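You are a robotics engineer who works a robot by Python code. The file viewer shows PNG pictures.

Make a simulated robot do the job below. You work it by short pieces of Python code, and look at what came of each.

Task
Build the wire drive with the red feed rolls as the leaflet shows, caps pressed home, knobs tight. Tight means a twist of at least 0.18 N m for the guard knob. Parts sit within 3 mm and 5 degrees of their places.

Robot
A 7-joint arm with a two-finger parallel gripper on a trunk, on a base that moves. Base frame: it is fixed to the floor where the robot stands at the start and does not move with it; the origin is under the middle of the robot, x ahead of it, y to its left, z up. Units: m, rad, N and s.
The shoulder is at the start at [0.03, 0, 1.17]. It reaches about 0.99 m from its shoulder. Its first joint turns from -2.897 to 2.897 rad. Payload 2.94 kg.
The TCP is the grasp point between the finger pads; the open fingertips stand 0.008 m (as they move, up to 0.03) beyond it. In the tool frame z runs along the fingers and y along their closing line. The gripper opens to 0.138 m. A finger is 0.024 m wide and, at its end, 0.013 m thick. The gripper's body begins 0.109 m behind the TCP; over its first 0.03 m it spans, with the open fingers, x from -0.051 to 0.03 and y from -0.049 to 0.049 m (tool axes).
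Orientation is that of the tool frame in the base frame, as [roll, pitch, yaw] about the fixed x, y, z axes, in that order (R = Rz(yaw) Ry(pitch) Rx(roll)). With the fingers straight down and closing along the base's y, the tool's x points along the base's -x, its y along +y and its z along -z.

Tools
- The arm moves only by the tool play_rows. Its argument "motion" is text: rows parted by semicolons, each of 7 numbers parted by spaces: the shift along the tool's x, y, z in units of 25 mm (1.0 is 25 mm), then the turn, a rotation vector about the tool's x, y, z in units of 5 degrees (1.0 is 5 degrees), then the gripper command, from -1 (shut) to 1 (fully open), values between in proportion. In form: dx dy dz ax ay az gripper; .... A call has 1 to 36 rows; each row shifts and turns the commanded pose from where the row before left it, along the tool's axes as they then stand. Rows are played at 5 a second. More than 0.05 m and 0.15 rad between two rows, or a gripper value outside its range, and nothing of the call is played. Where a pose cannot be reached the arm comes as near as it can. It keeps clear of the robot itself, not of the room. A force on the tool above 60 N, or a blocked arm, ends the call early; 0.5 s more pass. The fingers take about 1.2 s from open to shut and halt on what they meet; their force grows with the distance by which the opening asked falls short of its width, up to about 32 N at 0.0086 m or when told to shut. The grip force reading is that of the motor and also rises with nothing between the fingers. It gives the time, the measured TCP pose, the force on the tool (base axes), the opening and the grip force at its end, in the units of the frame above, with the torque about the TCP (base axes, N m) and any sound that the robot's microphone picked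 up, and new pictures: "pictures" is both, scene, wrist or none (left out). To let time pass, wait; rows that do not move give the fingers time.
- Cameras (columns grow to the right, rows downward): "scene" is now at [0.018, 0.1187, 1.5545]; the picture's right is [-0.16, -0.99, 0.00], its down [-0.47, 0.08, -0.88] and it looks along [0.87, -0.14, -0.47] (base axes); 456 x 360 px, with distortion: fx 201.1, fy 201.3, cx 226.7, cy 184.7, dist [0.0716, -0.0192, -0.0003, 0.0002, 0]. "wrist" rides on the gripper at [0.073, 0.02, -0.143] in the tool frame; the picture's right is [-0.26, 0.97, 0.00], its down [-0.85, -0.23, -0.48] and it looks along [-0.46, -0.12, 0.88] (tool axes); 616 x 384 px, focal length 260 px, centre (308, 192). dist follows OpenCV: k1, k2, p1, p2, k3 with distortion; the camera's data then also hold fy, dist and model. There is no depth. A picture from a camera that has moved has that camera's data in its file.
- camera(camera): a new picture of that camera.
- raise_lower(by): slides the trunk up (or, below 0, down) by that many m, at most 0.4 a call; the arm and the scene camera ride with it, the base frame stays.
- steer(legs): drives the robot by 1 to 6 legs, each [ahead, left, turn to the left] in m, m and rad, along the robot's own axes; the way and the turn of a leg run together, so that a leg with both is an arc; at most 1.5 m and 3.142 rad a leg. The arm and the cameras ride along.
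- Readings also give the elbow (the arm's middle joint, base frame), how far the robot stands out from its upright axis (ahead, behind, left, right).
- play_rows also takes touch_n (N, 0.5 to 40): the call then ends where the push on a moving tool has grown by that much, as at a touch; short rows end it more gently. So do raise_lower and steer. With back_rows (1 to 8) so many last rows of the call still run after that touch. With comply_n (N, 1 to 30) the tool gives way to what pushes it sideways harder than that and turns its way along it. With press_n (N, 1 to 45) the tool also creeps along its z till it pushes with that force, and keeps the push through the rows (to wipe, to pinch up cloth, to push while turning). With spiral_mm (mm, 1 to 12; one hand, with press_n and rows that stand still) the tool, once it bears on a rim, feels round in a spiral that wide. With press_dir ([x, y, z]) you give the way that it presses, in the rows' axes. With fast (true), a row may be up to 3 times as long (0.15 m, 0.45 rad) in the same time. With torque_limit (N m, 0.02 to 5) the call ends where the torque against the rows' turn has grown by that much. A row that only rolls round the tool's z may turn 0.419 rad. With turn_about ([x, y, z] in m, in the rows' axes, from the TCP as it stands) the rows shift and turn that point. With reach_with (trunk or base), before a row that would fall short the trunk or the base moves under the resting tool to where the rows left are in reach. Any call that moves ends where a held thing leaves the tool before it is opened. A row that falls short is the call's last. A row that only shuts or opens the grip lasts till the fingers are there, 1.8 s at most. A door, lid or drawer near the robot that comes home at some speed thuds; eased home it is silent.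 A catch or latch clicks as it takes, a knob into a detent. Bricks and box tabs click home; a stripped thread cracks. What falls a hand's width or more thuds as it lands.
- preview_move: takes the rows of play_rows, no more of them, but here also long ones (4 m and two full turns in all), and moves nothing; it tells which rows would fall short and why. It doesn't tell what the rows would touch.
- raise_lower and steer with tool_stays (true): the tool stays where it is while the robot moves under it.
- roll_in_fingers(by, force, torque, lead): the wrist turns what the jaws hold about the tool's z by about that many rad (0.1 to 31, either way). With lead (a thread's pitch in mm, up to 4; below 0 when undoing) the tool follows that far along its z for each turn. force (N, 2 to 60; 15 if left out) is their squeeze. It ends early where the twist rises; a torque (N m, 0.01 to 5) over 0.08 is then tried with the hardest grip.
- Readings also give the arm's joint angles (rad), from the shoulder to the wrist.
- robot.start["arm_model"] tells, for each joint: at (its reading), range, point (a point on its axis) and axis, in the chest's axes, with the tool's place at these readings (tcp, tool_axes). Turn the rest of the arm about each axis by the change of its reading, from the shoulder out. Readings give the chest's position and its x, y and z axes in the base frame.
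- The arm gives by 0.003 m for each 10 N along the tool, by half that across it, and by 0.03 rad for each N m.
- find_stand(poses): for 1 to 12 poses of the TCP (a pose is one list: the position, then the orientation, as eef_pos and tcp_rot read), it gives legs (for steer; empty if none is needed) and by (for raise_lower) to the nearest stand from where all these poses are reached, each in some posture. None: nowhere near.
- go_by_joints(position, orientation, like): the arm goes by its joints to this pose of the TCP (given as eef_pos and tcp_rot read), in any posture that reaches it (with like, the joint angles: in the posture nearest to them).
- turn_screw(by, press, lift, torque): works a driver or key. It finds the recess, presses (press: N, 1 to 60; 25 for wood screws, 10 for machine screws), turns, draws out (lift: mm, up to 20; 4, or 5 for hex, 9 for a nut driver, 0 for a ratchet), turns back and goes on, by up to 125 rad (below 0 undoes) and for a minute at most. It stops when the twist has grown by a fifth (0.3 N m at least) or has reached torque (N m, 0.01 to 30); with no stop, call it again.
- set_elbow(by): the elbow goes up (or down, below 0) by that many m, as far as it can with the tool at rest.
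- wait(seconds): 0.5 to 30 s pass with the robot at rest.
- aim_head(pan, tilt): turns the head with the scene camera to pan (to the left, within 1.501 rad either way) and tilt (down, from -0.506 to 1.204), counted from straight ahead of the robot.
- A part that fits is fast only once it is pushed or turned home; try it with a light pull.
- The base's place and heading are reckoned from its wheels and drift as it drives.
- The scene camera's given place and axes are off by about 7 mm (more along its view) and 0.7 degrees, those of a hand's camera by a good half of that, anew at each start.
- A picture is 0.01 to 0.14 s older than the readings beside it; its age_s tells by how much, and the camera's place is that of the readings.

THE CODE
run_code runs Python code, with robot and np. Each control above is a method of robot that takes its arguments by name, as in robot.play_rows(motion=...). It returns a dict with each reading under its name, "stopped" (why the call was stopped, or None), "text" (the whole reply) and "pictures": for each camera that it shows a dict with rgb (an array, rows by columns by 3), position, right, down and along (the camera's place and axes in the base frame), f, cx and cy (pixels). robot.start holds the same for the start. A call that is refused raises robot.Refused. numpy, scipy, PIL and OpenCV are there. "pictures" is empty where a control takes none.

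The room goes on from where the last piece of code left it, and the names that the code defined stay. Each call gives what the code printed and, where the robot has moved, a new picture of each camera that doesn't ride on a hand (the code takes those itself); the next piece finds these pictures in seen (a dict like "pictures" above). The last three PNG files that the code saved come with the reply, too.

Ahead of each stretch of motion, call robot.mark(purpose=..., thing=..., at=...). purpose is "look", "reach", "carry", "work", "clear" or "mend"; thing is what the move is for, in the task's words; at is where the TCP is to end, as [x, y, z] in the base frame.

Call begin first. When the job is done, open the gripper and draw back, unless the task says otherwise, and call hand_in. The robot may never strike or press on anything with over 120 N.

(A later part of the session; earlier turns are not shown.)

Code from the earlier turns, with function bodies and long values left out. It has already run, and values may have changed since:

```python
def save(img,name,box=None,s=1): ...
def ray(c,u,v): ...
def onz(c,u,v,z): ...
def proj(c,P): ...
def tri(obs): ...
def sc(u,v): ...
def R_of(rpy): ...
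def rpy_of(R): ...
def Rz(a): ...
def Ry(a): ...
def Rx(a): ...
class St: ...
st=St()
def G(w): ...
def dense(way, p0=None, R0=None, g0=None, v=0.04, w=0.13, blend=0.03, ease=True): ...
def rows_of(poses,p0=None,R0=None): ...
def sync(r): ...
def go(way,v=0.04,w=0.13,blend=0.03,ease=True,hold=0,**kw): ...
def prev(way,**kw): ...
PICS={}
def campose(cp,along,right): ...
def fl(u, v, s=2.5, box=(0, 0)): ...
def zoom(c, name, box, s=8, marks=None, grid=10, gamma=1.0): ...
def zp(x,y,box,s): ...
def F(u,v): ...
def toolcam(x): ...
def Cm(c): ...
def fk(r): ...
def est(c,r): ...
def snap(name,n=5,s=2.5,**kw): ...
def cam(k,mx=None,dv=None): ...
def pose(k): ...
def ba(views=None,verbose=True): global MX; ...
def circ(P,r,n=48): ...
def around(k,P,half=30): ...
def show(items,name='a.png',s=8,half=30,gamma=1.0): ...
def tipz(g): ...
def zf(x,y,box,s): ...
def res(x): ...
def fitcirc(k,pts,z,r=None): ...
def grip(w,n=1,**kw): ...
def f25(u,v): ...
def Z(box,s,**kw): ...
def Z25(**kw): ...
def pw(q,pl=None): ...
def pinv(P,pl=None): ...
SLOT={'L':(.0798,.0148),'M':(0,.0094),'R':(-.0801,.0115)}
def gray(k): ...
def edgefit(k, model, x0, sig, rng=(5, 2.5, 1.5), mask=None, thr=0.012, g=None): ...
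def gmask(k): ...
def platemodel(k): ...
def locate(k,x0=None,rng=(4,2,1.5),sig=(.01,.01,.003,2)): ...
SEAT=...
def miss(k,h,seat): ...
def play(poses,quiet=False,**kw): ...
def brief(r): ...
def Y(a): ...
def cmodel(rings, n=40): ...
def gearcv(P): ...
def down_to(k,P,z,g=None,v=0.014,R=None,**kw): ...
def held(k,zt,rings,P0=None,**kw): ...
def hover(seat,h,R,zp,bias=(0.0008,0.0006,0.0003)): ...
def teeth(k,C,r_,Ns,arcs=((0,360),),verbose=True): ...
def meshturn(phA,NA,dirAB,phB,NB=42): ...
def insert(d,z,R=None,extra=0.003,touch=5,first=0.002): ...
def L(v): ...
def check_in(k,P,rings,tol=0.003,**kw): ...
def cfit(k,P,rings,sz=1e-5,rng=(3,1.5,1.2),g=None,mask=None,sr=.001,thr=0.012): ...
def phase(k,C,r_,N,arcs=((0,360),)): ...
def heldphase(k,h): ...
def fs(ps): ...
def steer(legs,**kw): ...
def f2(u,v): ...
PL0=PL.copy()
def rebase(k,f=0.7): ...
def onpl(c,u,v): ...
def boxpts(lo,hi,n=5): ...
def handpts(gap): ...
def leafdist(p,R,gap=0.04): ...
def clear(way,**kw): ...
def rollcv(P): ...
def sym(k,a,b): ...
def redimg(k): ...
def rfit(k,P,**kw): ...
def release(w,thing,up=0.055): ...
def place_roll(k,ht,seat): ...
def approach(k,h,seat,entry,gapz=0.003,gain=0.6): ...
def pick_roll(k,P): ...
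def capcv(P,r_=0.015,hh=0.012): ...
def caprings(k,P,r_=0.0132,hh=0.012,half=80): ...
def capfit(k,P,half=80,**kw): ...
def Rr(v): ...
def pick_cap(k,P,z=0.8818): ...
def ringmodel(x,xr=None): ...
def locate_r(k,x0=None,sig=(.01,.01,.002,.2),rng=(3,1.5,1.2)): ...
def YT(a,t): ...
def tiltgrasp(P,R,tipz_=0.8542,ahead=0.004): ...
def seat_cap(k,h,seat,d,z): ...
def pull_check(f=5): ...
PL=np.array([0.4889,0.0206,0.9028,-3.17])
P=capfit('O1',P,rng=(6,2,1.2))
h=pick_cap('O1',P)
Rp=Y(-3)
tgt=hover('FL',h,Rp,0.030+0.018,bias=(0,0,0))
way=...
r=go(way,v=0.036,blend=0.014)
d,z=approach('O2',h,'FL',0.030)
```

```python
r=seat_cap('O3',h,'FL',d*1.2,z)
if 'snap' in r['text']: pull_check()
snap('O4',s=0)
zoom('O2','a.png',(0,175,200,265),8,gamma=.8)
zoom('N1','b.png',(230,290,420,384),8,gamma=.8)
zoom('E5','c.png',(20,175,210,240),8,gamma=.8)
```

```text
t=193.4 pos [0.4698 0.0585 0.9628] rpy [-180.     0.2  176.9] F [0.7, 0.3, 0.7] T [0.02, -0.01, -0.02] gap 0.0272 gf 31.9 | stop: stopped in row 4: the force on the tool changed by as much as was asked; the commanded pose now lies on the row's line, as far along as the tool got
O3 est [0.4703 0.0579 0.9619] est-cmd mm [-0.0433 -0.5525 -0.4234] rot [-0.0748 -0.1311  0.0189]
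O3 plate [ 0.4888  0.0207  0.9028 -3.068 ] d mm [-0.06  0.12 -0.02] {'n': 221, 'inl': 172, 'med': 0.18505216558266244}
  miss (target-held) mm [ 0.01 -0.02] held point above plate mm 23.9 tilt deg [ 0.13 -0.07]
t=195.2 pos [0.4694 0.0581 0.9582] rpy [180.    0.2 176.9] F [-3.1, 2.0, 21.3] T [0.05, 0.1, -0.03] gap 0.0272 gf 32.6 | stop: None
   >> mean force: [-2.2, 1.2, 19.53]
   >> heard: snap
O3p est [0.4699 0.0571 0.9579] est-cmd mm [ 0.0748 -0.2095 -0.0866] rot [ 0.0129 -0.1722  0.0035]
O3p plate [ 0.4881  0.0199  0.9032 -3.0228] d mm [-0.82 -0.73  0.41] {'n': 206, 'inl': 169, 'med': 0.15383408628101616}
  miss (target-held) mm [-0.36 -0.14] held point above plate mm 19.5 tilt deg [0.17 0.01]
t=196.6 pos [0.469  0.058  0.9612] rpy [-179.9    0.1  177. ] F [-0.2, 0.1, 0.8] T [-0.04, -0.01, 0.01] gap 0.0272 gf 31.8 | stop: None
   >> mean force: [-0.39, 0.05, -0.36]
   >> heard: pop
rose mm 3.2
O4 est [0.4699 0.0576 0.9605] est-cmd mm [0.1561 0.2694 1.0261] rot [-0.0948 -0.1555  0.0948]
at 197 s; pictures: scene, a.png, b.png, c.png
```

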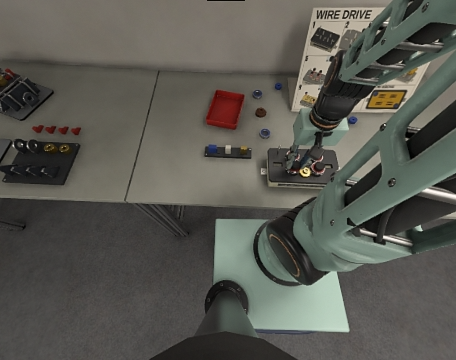

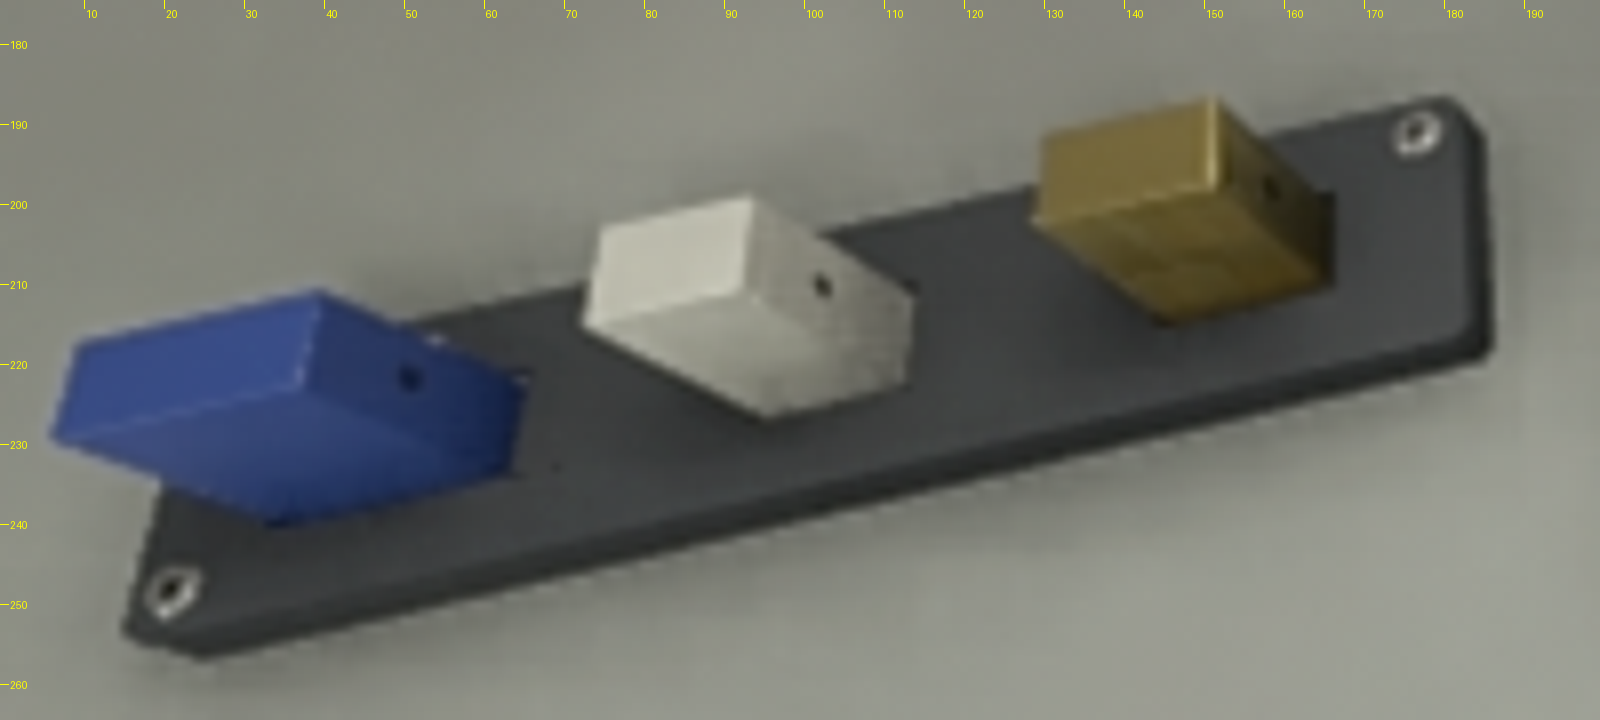

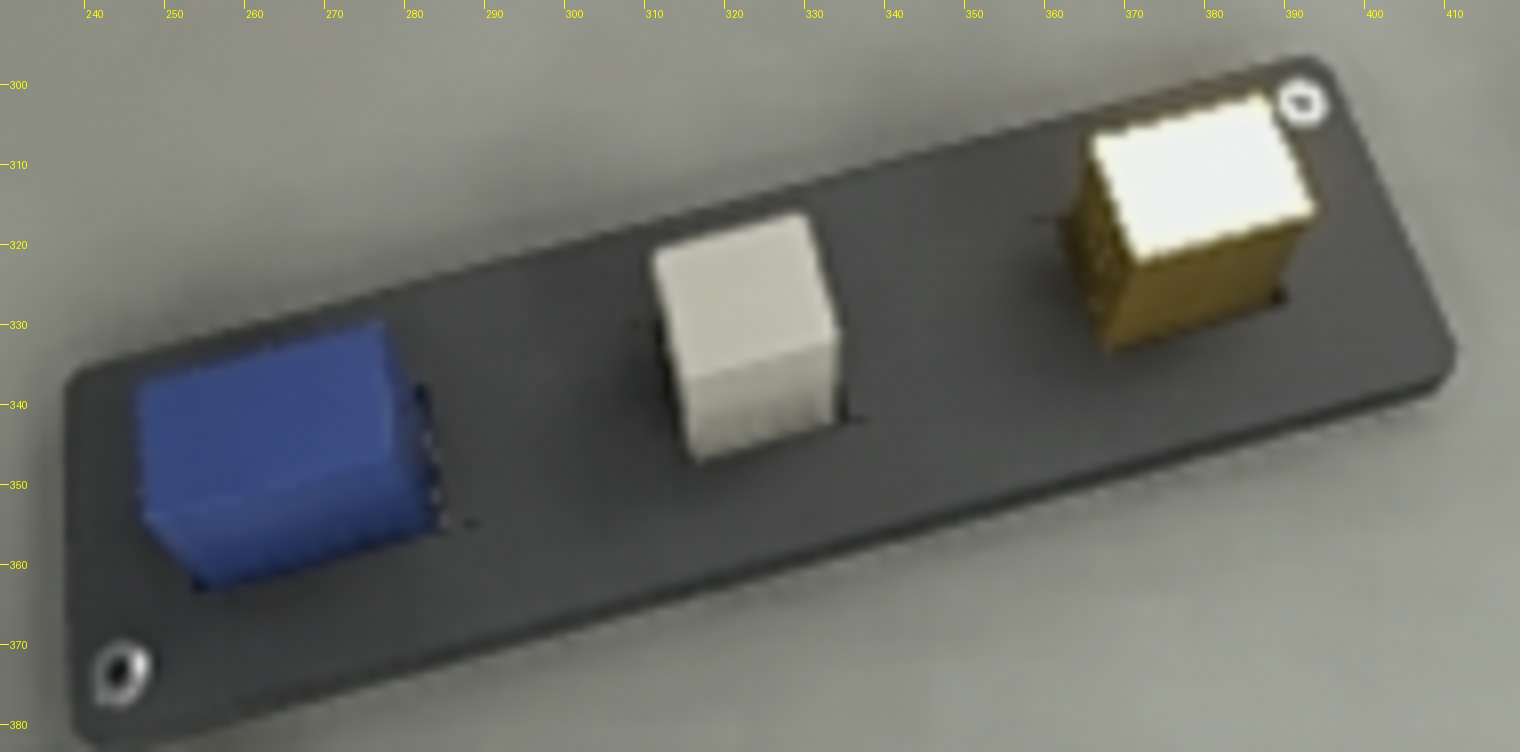

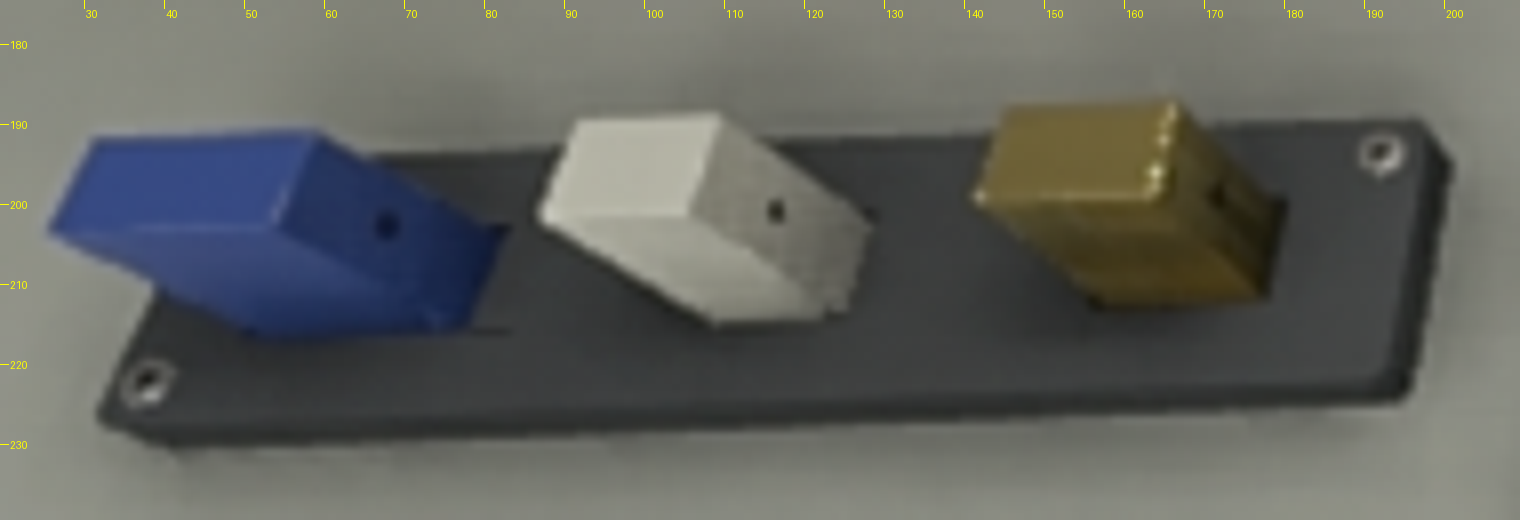

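```python
robot.mark(purpose='mend',thing='black cap',at=L(st.p+[0,0,0.01]))
rebase('O4',0.6); st.R=Y(-3)
r=go([(st.p+[0,0,0.010],None,None)],v=0.006)
snap('O5',s=0)
p_,R_=pose('O5');Pq=p_+R_@h+[0,0,.012]
show([('O2c',pose('O2c')[0]+pose('O2c')[1]@h+[0,0,.012],capcv(pose('O2c')[0]+pose('O2c')[1]@h+[0,0,.012],.0134)),('O5',Pq,capcv(Pq,.0134))],s=7,half=45,gamma=.6)
d,z=miss('O5',h,'FL')
```

```text
t=197.7 pos [0.4705 0.0579 0.9703] rpy [-179.9    0.1  177. ] F [-0.4, 0.5, 0.1] T [0.01, 0.01, -0.01] gap 0.0272 gf 31.5 | stop: None
O5 est [0.4702 0.0575 0.9698] est-cmd mm [ 0.3576 -0.0089 -0.3055] rot [-0.0501 -0.0756  0.0344]
O5 plate [ 0.4879  0.0198  0.9023 -2.9877] d mm [-1.01 -0.83 -0.46] {'n': 218, 'inl': 207, 'med': 0.2193013562670129}
  miss (target-held) mm [-0.89 -0.58] held point above plate mm 32.3 tilt deg [ 0.08 -0.05]
at 198 s; pictures: scene, a.png
```

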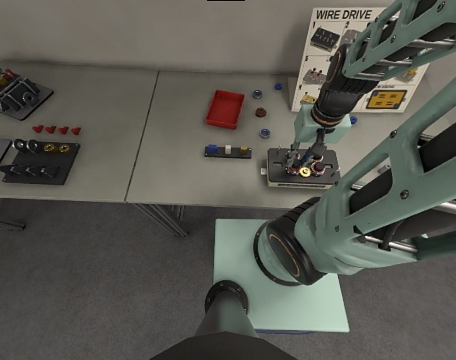

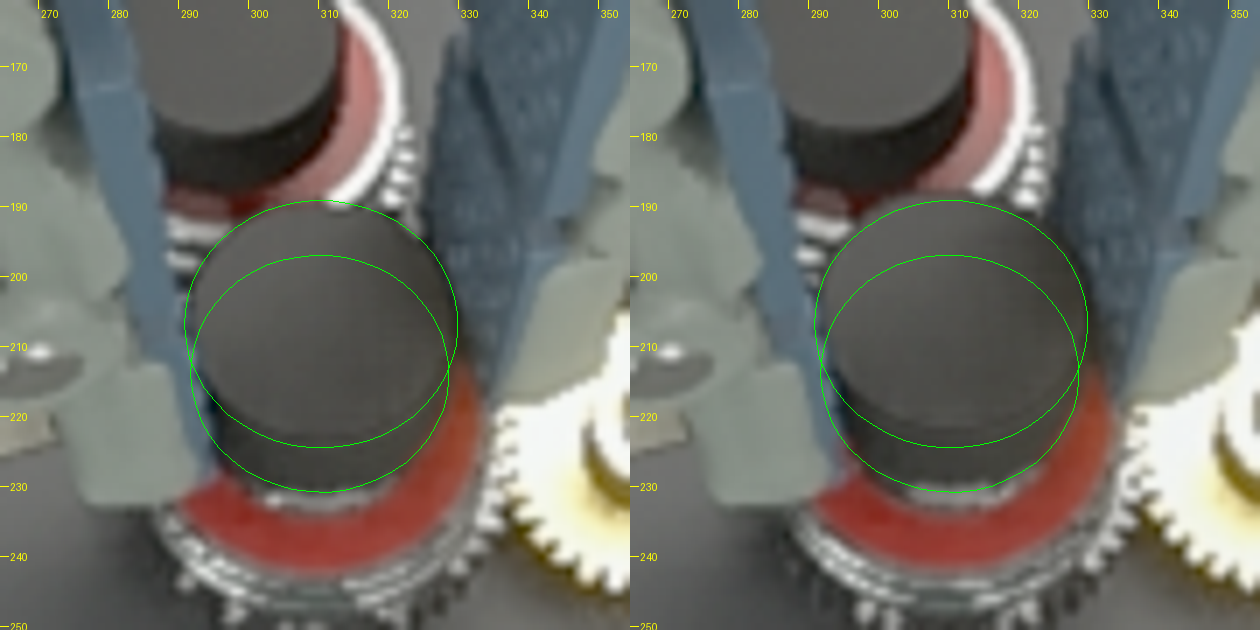

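```python
h=h-[0,0,0.0025]; z=z+0.0025
r=seat_cap('O6',h,'FL',d,z)
def pull2(f=4.5):
    F0=st.r['force'][2]; z0=st.p[2]; up=F0*0.0003; st.p=st.p-[0,0,up]; p0=st.p.copy()
    r=play([(p0+[0,0,up*u],st.R,st.g) for u in (.4,.75,1,1,1)])
    F1=r['force'][2]; up=max(F1+f,0)*0.0003; p0=st.p.copy()
    r=play([(p0+[0,0,up*u],st.R,st.g) for u in (.6,1,1,1,1)]); print('rose mm',round((r['eef_pos'][2]-z0)*1000,1)); return r
if 'snap' in r['text']: pull2()
snap('O7',s=0); zoom('O7','a.png',(245,140,425,290),5,gamma=.7)
```

```text
t=199.2 pos [0.47   0.0575 0.9597] rpy [-179.9    0.1  177. ] F [-0.1, -0.3, 2.0] T [0.01, 0.05, -0.04] gap 0.0272 gf 31.8 | stop: stopped in row 4: the force on the tool changed by as much as was asked; the commanded pose now lies on the row's line, as far along as the tool got
O6 est [0.4701 0.0571 0.9583] est-cmd mm [ 0.7663 -0.0041 -0.2211] rot [-0.0548 -0.098   0.0699]
O6 plate [ 0.4885  0.02    0.9026 -3.0569] d mm [-0.43 -0.56 -0.18] {'n': 213, 'inl': 168, 'med': 0.16264018173015107}
  miss (target-held) mm [-0.15  0.05] held point above plate mm 23.1 tilt deg [ 0.1  -0.05]
t=200.7 pos [0.4696 0.0582 0.9565] rpy [179.9   0.2 177. ] F [-2.1, 1.0, 23.5] T [0.14, 0.06, -0.03] gap 0.0272 gf 31.7 | stop: None
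   >> mean force: [-1.74, 1.14, 19.75]
   >> heard: snap
O6p est [0.4703 0.0577 0.9562] est-cmd mm [ 0.1615 -0.2029  0.0626] rot [ 0.1053 -0.2329  0.0501]
O6p plate [ 0.4884  0.0206  0.9033 -3.0389] d mm [-0.47 -0.    0.51] {'n': 186, 'inl': 169, 'med': 0.11350367621217519}
  miss (target-held) mm [-0.5 -0.1] held point above plate mm 20.2 tilt deg [0.23 0.11]
t=201.8 pos [0.4695 0.0582 0.9565] rpy [180.    0.3 177. ] F [2.3, -1.7, -0.8] T [0.06, -0.09, -0.02] gap 0.0272 gf 31.7 | stop: None
   >> mean force: [3.18, -0.49, -0.59]
t=202.9 pos [0.4695 0.0582 0.9565] rpy [180.    0.3 177. ] F [4.0, -0.2, -3.7] T [0.04, -0.1, -0.03] gap 0.0272 gf 31.8 | stop: None
   >> mean force: [3.18, -0.68, -4.0]
rose mm 0.4
O7 est [0.4701 0.0577 0.9563] est-cmd mm [-0.1115 -0.2025 -0.9099] rot [ 0.0176 -0.2722  0.0189]
at 203 s; pictures: scene, a.png
```

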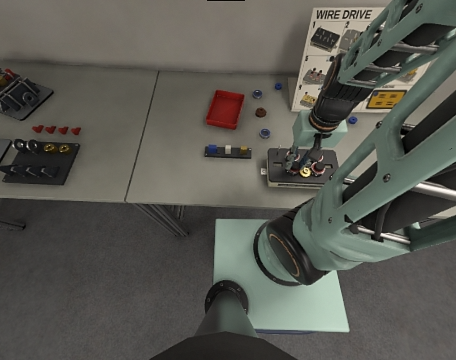

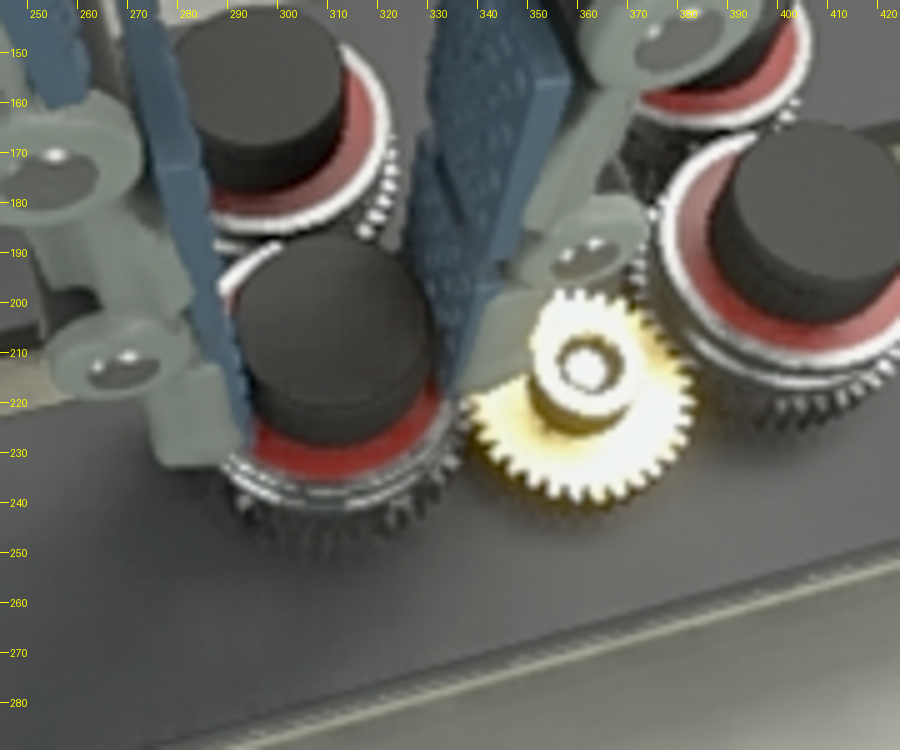

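```python
a=Z((230,290),8,bBL=(137,385),bBR=(381,321),bFR=(394,455),bFL=(146,515),wBL=(651,252),wBR=(805,210),wFR=(839,333),wFL=(683,378),yBL=(1090,138),yBR=(1265,95),yFR=(1316,212),yFL=(1140,262),s1=(1302,102),s2=(118,672),wb=(695,464))
b=Z((0,175),8,bBL=(78,343),bBR=(320,288),bFR=(298,385),bFL=(49,440),wBL=(601,226),wBR=(752,194),wFR=(742,292),wFL=(583,325),yBL=(1042,135),yBR=(1213,97),yFR=(1214,186),yFL=(1033,222),s1=(1415,132),s2=(170,590),wb=(765,420))
GP={}
for n in a:
    GP[n],e=tri([(cam('N1'),*F(*a[n])),(cam('O2'),*F(*b[n]))]); print(n,GP[n],round(e[0]*1000,2))
for c_ in 'bwy':
    Q=[GP[c_+k] for k in('BL','BR','FR','FL')]; u=(Q[0]-Q[1]+Q[3]-Q[2])/2; v=(Q[0]-Q[3]+Q[1]-Q[2])/2
    print(c_,np.mean(Q,0),np.linalg.norm(u),np.linalg.norm(v),np.degrees(np.arctan2(-u[0],u[1])))
u=GP['s1']-GP['s2'];print(u)
```

```text
bBL [0.5822 0.3289 0.8882] 0.33
bBR [0.5805 0.301  0.8891] 0.37
bFR [0.5673 0.3021 0.8885] 0.09
bFL [0.5691 0.3293 0.8884] 0.33
wBL [0.5792 0.2694 0.8884] 0.09
wBR [0.5781 0.2511 0.8889] 0.37
wFR [0.5646 0.2518 0.8883] 0.62
wFL [0.5652 0.2698 0.8888] 0.39
yBL [0.5761 0.2164 0.8885] 0.46
yBR [0.5746 0.1949 0.8892] 0.42
yFR [0.5611 0.1954 0.8888] 0.35
yFL [0.562  0.2168 0.8898] 0.08
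s1 [0.5812 0.1812 0.8603] 0.28
s2 [0.5622 0.34   0.8597] 0.33
wb [0.5645 0.2699 0.8575] 0.01
b [0.5748 0.3153 0.8885] 0.027606411696833772 0.013213677732465226 -3.6431275987943144
w [0.5718 0.2605 0.8886] 0.018142555447635433 0.013773123064683092 -2.9225502632001543
y [0.5684 0.2059 0.8891] 0.021509110896772484 0.013808372525805261 -3.1605352569398293
[ 0.019  -0.1587  0.0006]
at 203 s; pictures: none, as the robot has not moved
```

```python
GU={'R':dict(c=np.array([0.5684,0.2059,0.8887]),L=0.022,name='brass guide'),'M':dict(c=np.array([0.5718,0.2605,0.8887]),L=0.018,name='white guide'),'L':dict(c=np.array([0.5748,0.3153,0.8887]),L=0.028,name='blue guide')}
def boxcv(x,Lg,W=0.0136,H=0.03):
    C=np.array([[W/2,Lg/2,0],[-W/2,Lg/2,0],[-W/2,-Lg/2,0],[W/2,-Lg/2,0],[W/2,Lg/2,0]])
    return [pw(C,x),pw(C-[0,0,H],x)]
def boxmodel(k,Lg,W=0.0136,H=0.028):
    cp=cam(k)['position']
    def model(x,xr=None):
        cl=pinv(cp,x if xr is None else xr); C=[(W/2,Lg/2),(-W/2,Lg/2),(-W/2,-Lg/2),(W/2,-Lg/2)]; P=[];T=[]
        for i in range(4):
            a=np.array(C[i]);b=np.array(C[(i+1)%4]);t=(b-a)/np.linalg.norm(b-a)
            for f in np.linspace(.12,.88,10): P.append([*(a+f*(b-a)),0]);T.append([*t,0])
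        return pw(P,x),np.array(T)@Rz(x[3]).T,np.zeros(len(P))
    return model
def boxfit(k,x0,Lg,rng=(4,2,1.5),sz=1e-5,g=None):
    x,i=edgefit(k,boxmodel(k,Lg),np.array(x0),np.array([.003,.003,sz,1.5]),rng=rng,thr=0.008,g=g); st.fit=i
    print(k,'box',x,{a:b for a,b in i.items() if a!='pts'}); return x
release(0.035,'black cap')
gd=GU['R']; P=gd['c']; RG=Y(-93.1)
robot.mark(purpose='reach',thing=gd['name'],at=L([*P[:2],0.9085]))
way=[(st.p+[0,0,0.055],None,None),([P[0]-0.008,P[1]-0.012,1.0],Y(-85),G(0.028)),([P[0],P[1],0.945],RG,None)]
prev(way)
r=go(way,v=0.036,blend=0.018)
snap('P1',s=2)
x=boxfit('P1',[*P,-3.1],gd['L'])
show([('P1',x[:3],boxcv(x,gd['L']))],s=8,half=45,gamma=.8)
```

```text
every row is in reach
t=207.6 pos [0.5667 0.2057 0.9457] rpy [179.9   0.2  87.1] F [0.4, 0.1, -0.2] T [0.03, -0.01, 0.0] gap 0.0288 gf 0.1 | stop: None
P1 est [0.5667 0.2058 0.9449] est-cmd mm [-1.7362 -0.12   -0.1445] rot [-0.2769 -0.1256  0.3078]
P1 box [ 0.5674  0.2056  0.8887 -1.8253] {'n': 40, 'inl': 40, 'med': 0.27109650308865146}
at 208 s; pictures: scene, P1.png, a.png
```

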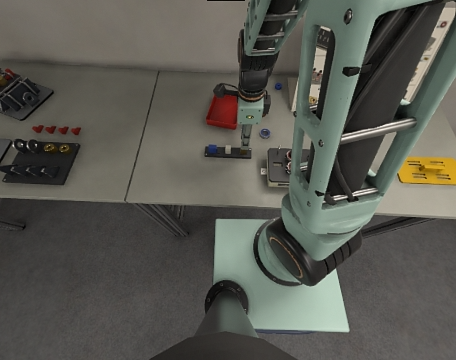

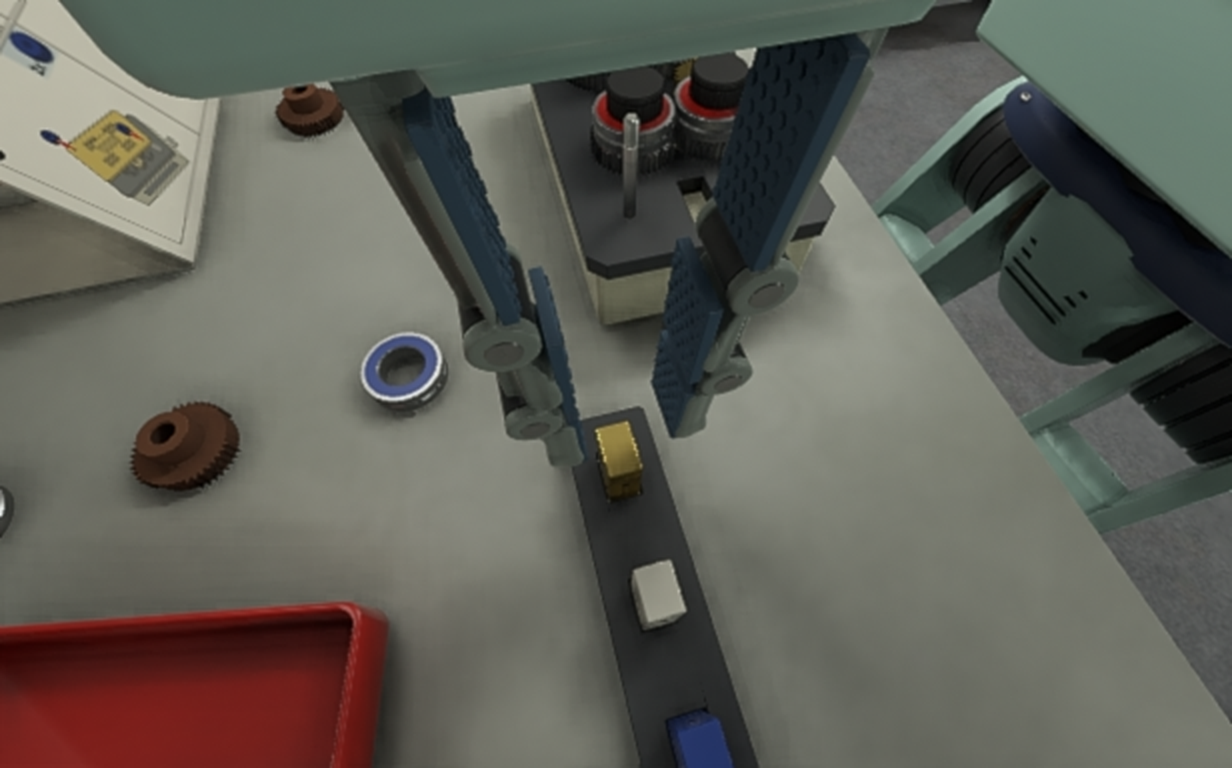

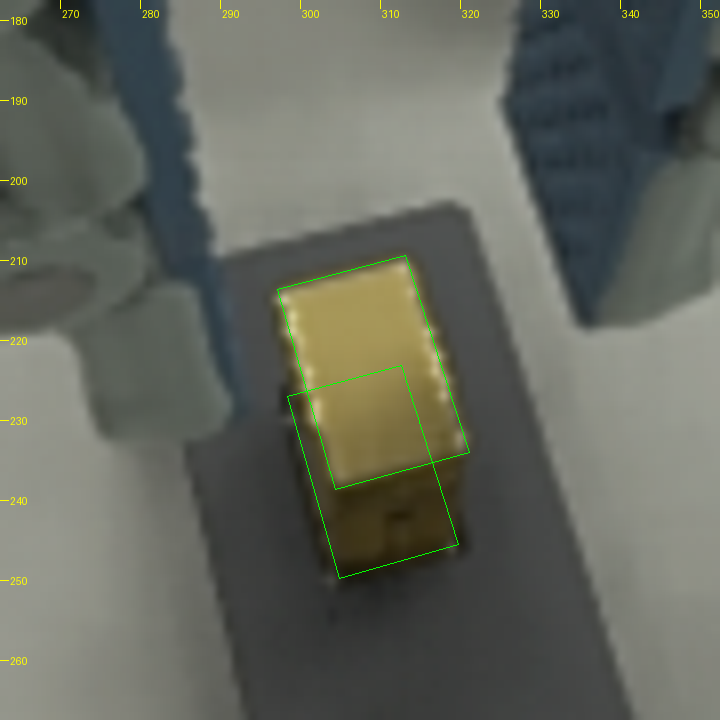

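```python
def pick_guide(k,x,gd,depth=0.010):
    r=down_to(k,x,0.8887-depth+0.030,v=0.012)
    snap(k+'a',s=0); x2=boxfit(k+'a',x,gd['L']); p_,R_=pose(k+'a'); t=R_.T@(x2[:3]-p_); print('  in tool',t)
    assert st.fit['inl']>=22 and np.abs(t[:2]).max()<0.004
    r=grip(0.005); assert abs(r['finger_gap']-0.014)<0.003
    snap(k+'b',s=0); x3=boxfit(k+'b',x2,gd['L']); p_,R_=pose(k+'b'); ht=R_.T@(x3[:3]-p_); print('  top in tool',ht)
    show([(k+'a',x2[:3],boxcv(x2,gd['L'])),(k+'b',x3[:3],boxcv(x3,gd['L']))],s=8,half=40,gamma=.8)
    return ht
ht=pick_guide('P1',x,gd)
```

```text
t=209.0 pos [0.5684 0.2054 0.9102] rpy [179.9   0.2  87.1] F [0.3, -0.4, 0.6] T [-0.01, 0.02, 0.02] gap 0.0288 gf 0.0 | stop: None
P1a est [0.5679 0.2052 0.9096] est-cmd mm [-1.2139 -0.5305  0.7561] rot [-0.2182 -0.2013  0.3002]
P1a box [ 0.5673  0.2064  0.8887 -2.1225] {'n': 40, 'inl': 39, 'med': 0.1747441939660733}
  in tool [ 0.0012 -0.0008  0.0209]
t=209.7 pos [0.5684 0.2053 0.91  ] rpy [179.7   0.2  86.7] F [-0.3, -0.5, 0.2] T [-0.02, 0.02, -0.04] gap 0.0139 gf 25.1 | stop: None
   >> mean force: [-0.28, 0.11, 0.14]
P1b est [0.5683 0.2048 0.9092] est-cmd mm [-0.8216 -0.9111  0.3582] rot [-0.191  -0.2653 -0.1222]
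P1b box [ 0.5684  0.2064  0.8887 -2.6377] {'n': 35, 'inl': 28, 'med': 0.13465529198412607}
  top in tool [ 0.0017 -0.0001  0.0205]
at 210 s; pictures: scene, a.png
```

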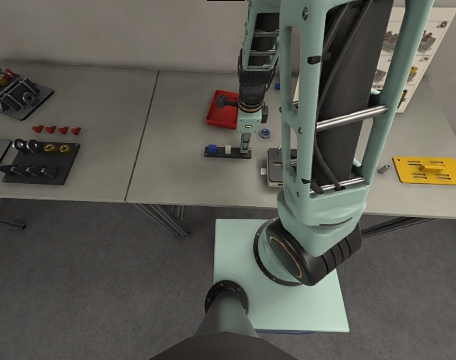

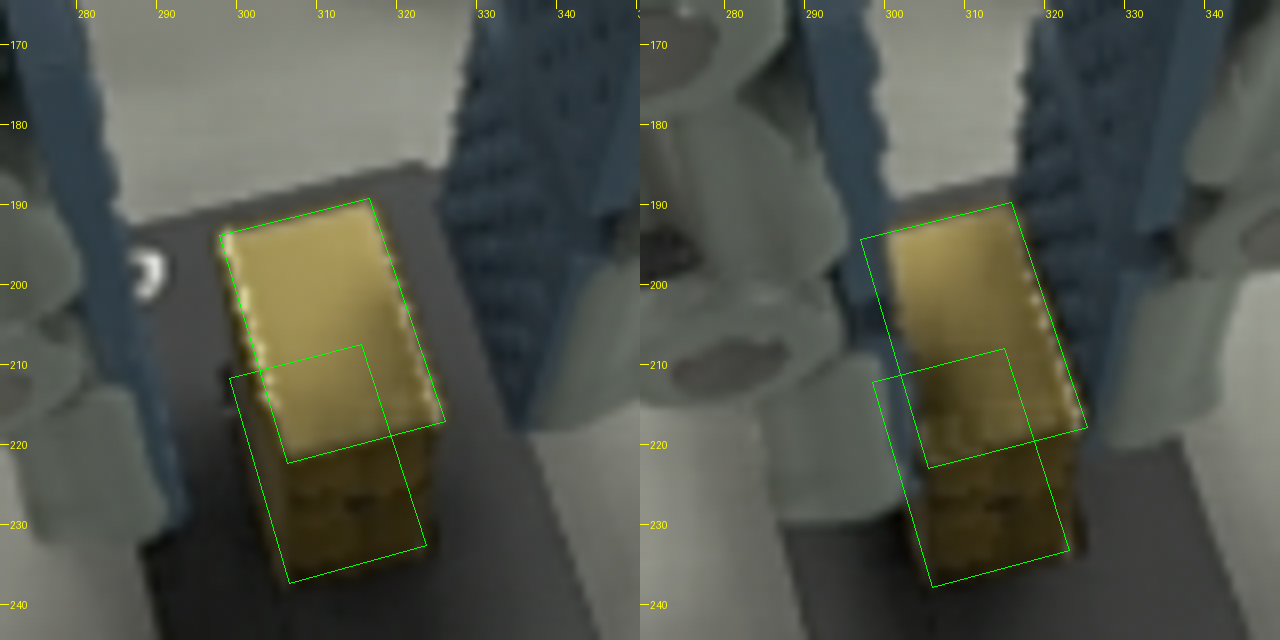

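```python
SEAT.update(L=(0,.0799),M=(0,0),R=(0,-.0801))
def carry_guide(k,ht,slot,zc=1.03):
    h=np.array([ht[0],0,ht[2]+0.040]); rebase(k+'b'); Rp=Y(-90+PL[3]); tgt=hover(slot,h,Rp,0.018,bias=(0,0,0))
    robot.mark(purpose='carry',thing=GU[slot]['name'],at=L([tgt[0],tgt[1],0.953]))
    p0=st.p.copy(); u=(tgt-p0)*[1,1,0]; u/=np.linalg.norm(u)
    way=[(p0+[0,0,0.05],None,None),([*(p0+u*0.02)[:2],zc],Rp,None),([*(tgt-u*0.004)[:2],zc],Rp,None),(tgt,Rp,None)]
    prev(way+[(tgt-[0,0,.032],None,None)])
    ps=[(p0+[0,0,dz],st.R,st.g) for dz in (0.003,0.010,0.022)]
    ps+=dense(way,p0=ps[-1][0],v=0.034,blend=0.012)
    play(ps); return h
h=carry_guide('P1',ht,'R')
snap('P2',s=2)
d,z=approach('P2',h,'R',0.0)
def heldbox(k,h,Lg):
    p_,R_=pose(k); C=np.array([[Lg/2,.007,0],[-Lg/2,.007,0],[-Lg/2,-.007,0],[Lg/2,-.007,0],[Lg/2,.007,0]])
    return [p_+(h+C)@R_.T,p_+(h+C-[0,0,.04])@R_.T]
def slotcv(k,s_):
    y,hl=SLOT[s_]; return [pw([[.0072,y+hl,0],[-.0072,y+hl,0],[-.0072,y-hl,0],[.0072,y-hl,0],[.0072,y+hl,0]],PICS[k]['pl'])]
show([(k,pose(k)[0]-[0,0,.05],heldbox(k,h,.022)+slotcv(k,'R')) for k in('P2','P2c')],s=9,half=40,gamma=.7)
```

```text
every row is in reach
t=213.3 pos [ 0.4854 -0.0596  0.9809] rpy [-180.     0.2   86.7] F [0.5, -0.2, -0.8] T [0.01, 0.03, -0.01] gap 0.0139 gf 25.0 | stop: None
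P2 est [ 0.4853 -0.0607  0.9812] est-cmd mm [ 0.965   0.3523 -0.1179] rot [-0.1656  0.0052 -0.0343]
P2 plate [ 0.4876  0.0203  0.9027 -3.2052] d mm [-1.31 -0.25 -0.06] {'n': 145, 'inl': 122, 'med': 0.103214582016901}
  miss (target-held) mm [-2.32 -0.43] held point above plate mm 17.9 tilt deg [-0.01 -0.17]
P2c est [ 0.484  -0.061   0.9664] est-cmd mm [1.051  0.3017 0.0469] rot [-0.1243  0.1132 -0.0288]
P2c plate [ 0.4877  0.0201  0.903  -3.195 ] d mm [-1.19 -0.5   0.24] {'n': 128, 'inl': 109, 'med': 0.08934423627050392}
  miss (target-held) mm [-0.77 -0.41] held point above plate mm 2.9 tilt deg [-0.11 -0.12]
at 214 s; pictures: scene, P2.png, a.png
```

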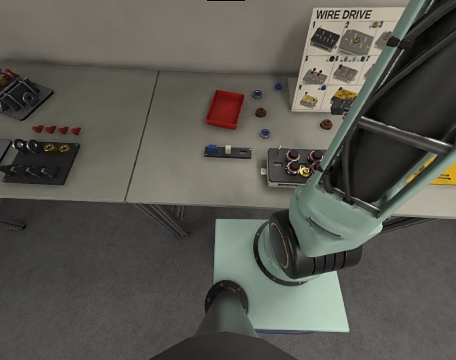

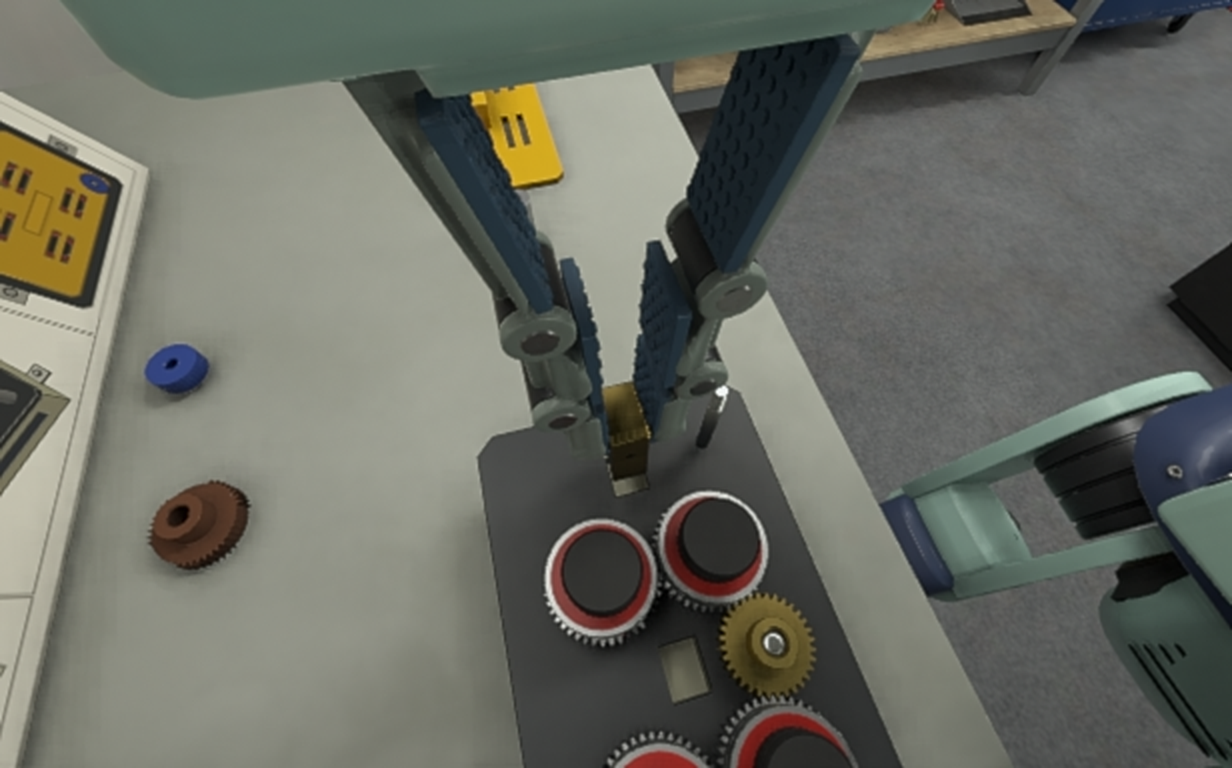

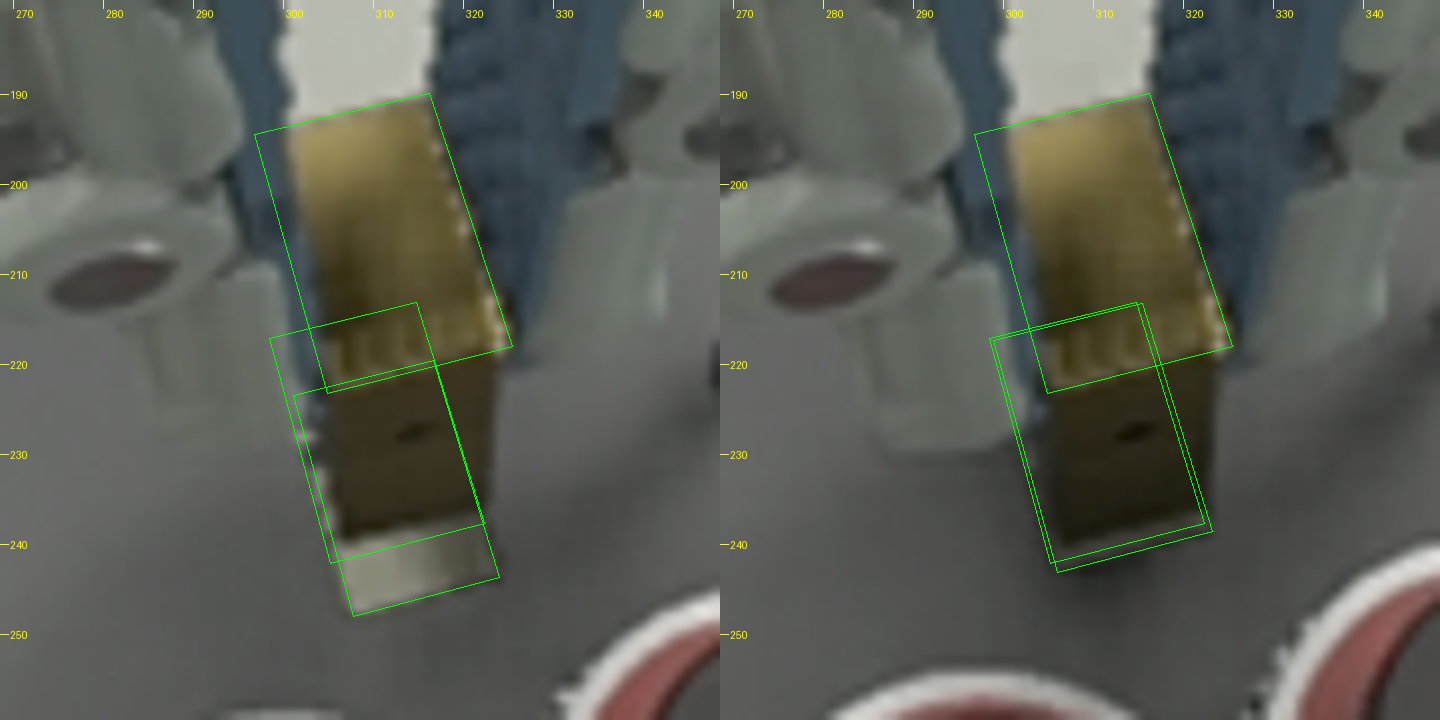

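```python
r=insert(d*0.8,z+0.010,None,touch=6,first=0.001,extra=0.006)
snap('P3',s=0); d,z=miss('P3',h,'R')
show([(k,pose(k)[0]-[0,0,.05],slotcv(k,'R')) for k in('P3',)],s=9,half=40,gamma=.7)
```

```text
t=215.7 pos [ 0.4829 -0.0612  0.9552] rpy [179.9   0.1  86.7] F [1.7, -0.5, 0.5] T [-0.01, -0.05, 0.02] gap 0.0139 gf 24.7 | stop: stopped in row 5: the force on the tool changed by as much as was asked; the commanded pose now lies on the row's line, as far along as the tool got
P3 est [ 0.4831 -0.0615  0.9541] est-cmd mm [ 0.7436  0.0691 -0.439 ] rot [-0.169  -0.0837 -0.052 ]
P3 plate [ 0.4876  0.0196  0.9032 -3.2308] d mm [-1.35 -0.97  0.43] {'n': 127, 'inl': 116, 'med': 0.10309283795723694}
  miss (target-held) mm [-0.26 -0.27] held point above plate mm -9.6 tilt deg [ 0.08 -0.17]
at 216 s; pictures: scene, a.png
```

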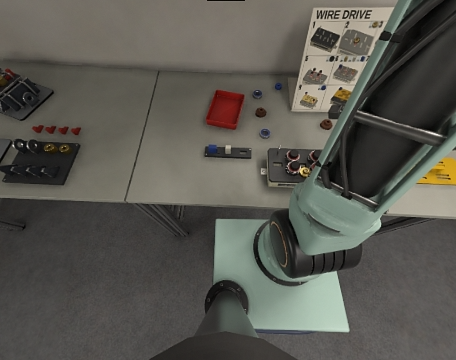

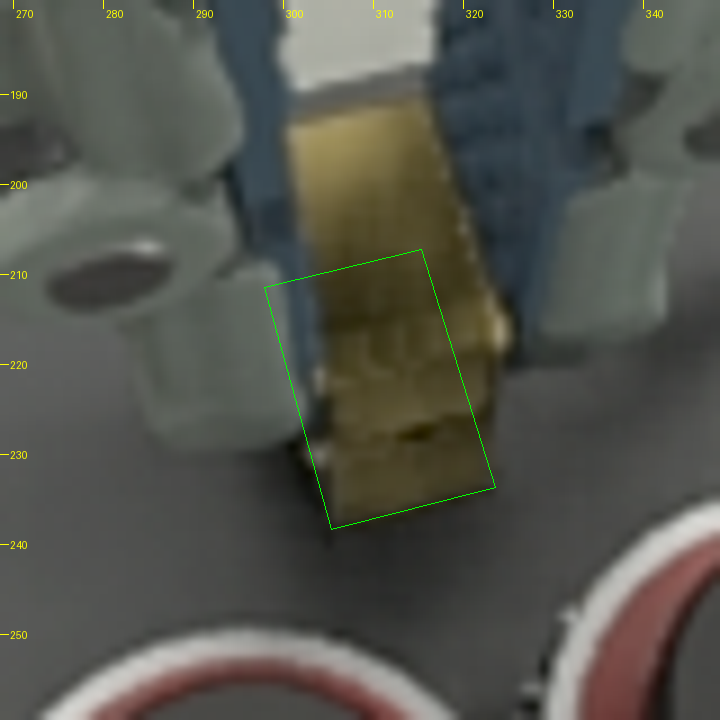

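```python
PL=np.array([0.4878,0.0200,0.9029,-3.2])
def to_guide(slot,prevname,k):
    release(0.019,prevname)
    gd=GU[slot]; P=gd['c']
    robot.mark(purpose='reach',thing=gd['name'],at=L([*P[:2],0.9085]))
    u=(P-st.p)*[1,1,0]; u/=np.linalg.norm(u)
    way=[(st.p+[0,0,0.055],None,None),([*(P-u*0.015)[:2],1.0],RG,G(0.028)),([P[0],P[1],0.945],RG,None)]
    r=go(way,v=0.038,blend=0.016)
    snap(k,s=0)
    x=boxfit(k,[*P,-3.1],gd['L'])
    show([(k,x[:3],boxcv(x,gd['L']))],'b.png',s=5,half=60,gamma=.8)
    return x,gd
x,gd=to_guide('M','brass guide','Q1')
assert st.fit['inl']>=28
ht=pick_guide('Q1',x,gd,depth=0.0095)
```

```text
t=219.4 pos [0.5721 0.2613 0.9454] rpy [-179.7   -0.2   87.3] F [0.5, 0.0, 0.2] T [-0.01, 0.0, -0.01] gap 0.0276 gf 0.2 | stop: None
Q1 est [0.5721 0.2609 0.9448] est-cmd mm [ 0.2513  0.4368 -0.1716] rot [0.2067 0.2733 0.4473]
Q1 box [ 0.5701  0.2608  0.8887 -3.0422] {'n': 39, 'inl': 37, 'med': 0.17310307947128803}
t=220.5 pos [0.5702 0.2627 0.9113] rpy [-179.7   -0.2   87.3] F [0.3, -0.1, -0.1] T [-0.02, 0.06, -0.01] gap 0.0276 gf 0.1 | stop: None
Q1a est [0.5696 0.2611 0.9104] est-cmd mm [-0.3133  0.778   1.0702] rot [0.1834 0.2516 0.4382]
Q1a box [ 0.5708  0.2614  0.8887 -3.0809] {'n': 40, 'inl': 37, 'med': 0.06926506138747082}
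  in tool [0.0002 0.0013 0.0217]
t=221.2 pos [0.5702 0.2627 0.9113] rpy [-179.7   -0.2   86.8] F [-0.3, 0.3, 0.0] T [0.05, 0.01, 0.01] gap 0.0145 gf 25.3 | stop: None
   >> mean force: [-0.41, 0.04, -0.25]
Q1b est [0.5697 0.2615 0.9103] est-cmd mm [-0.211   1.1485  0.8849] rot [ 0.2192  0.2108 -0.0768]
Q1b box [ 0.5693  0.2617  0.8887 -3.5492] {'n': 32, 'inl': 28, 'med': 0.19498183401262975}
  top in tool [ 0.0001 -0.0003  0.0216]
at 221 s; pictures: scene, b.png, a.png
```

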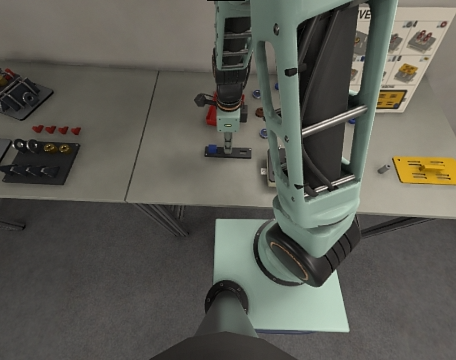

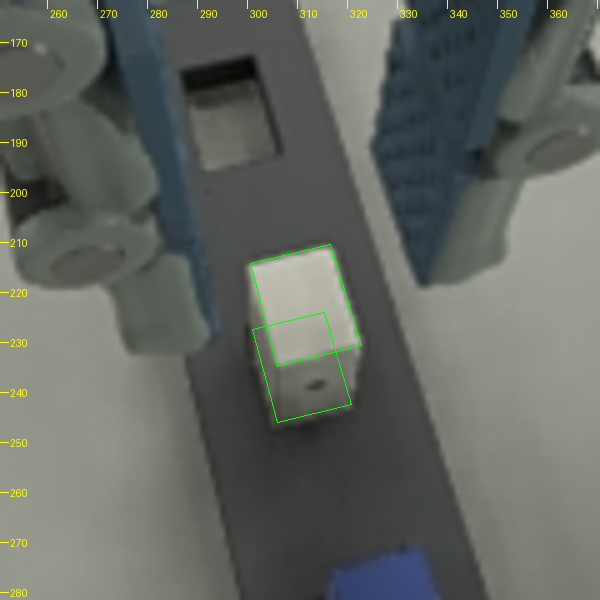

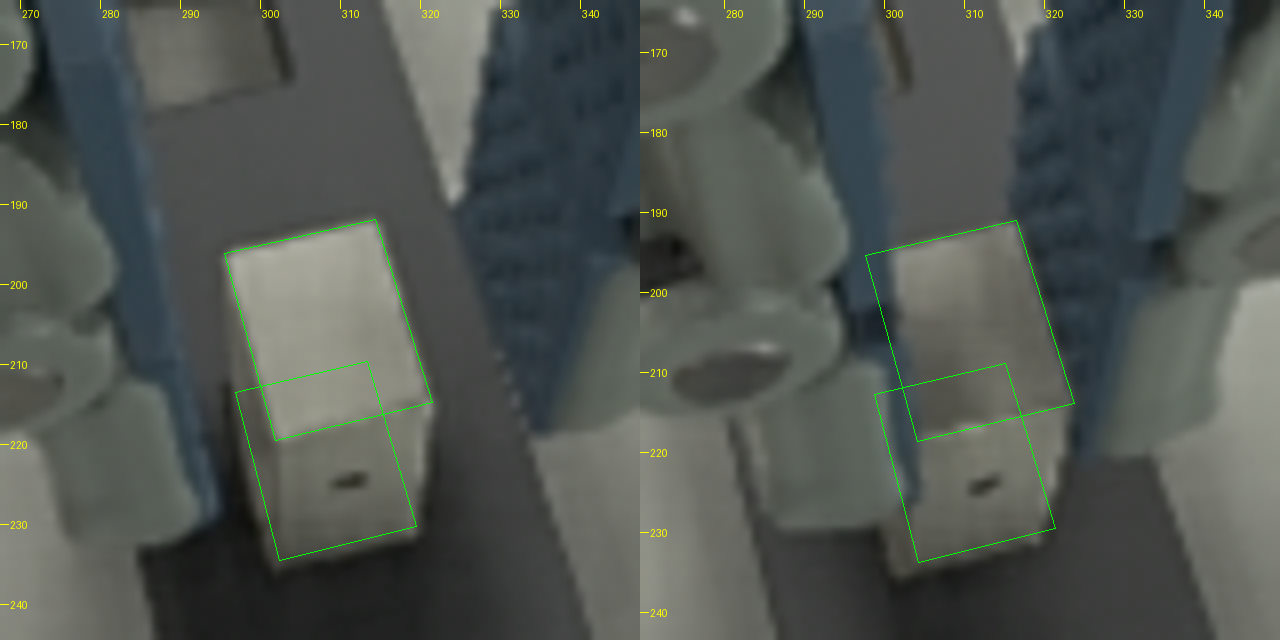

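```python
h=carry_guide('Q1',ht,'M')
snap('Q2',s=2)
d,z=approach('Q2',h,'M',0.0,gain=0.7)
show([(k,pose(k)[0]-[0,0,.05],heldbox(k,h,.018)+slotcv(k,'M')) for k in('Q2','Q2c')],s=9,half=40,gamma=.7)
```

```text
every row is in reach
t=224.5 pos [0.5362 0.1564 1.03  ] rpy [179.9  -0.1  86.9] F [0.5, -0.8, -0.2] T [0.02, 0.01, 0.01] gap 0.0145 gf 24.8 | stop: stopped in row 11: the arm was blocked (arm near the robot's body); the commanded pose is now the measured one
   >> stops so far: 1
Q2 est [0.5366 0.1567 1.0298] est-cmd mm [-0.3162 -0.3309 -0.4513] rot [ 0.0789 -0.0463  0.0857]
Q2 plate [ 0.4868  0.0187  0.9027 -3.0341] d mm [-0.95 -1.33 -0.15] {'n': 111, 'inl': 98, 'med': 0.07695951315742104}
  miss (target-held) mm [ -49.96 -138.28] held point above plate mm 65.5 tilt deg [0.2  0.13]
Q2c est [0.5269 0.1309 1.0227] est-cmd mm [-0.2307 -0.4734 -0.5612] rot [ 0.1358 -0.026   0.0009]
Q2c plate [ 0.4878  0.0195  0.9034 -3.1302] d mm [ 0.01 -0.48  0.46] {'n': 145, 'inl': 135, 'med': 0.07606334643904275}
  miss (target-held) mm [ -39.25 -111.69] held point above plate mm 57.8 tilt deg [0.18 0.18]
at 226 s; pictures: scene, Q2.png, a.png
```

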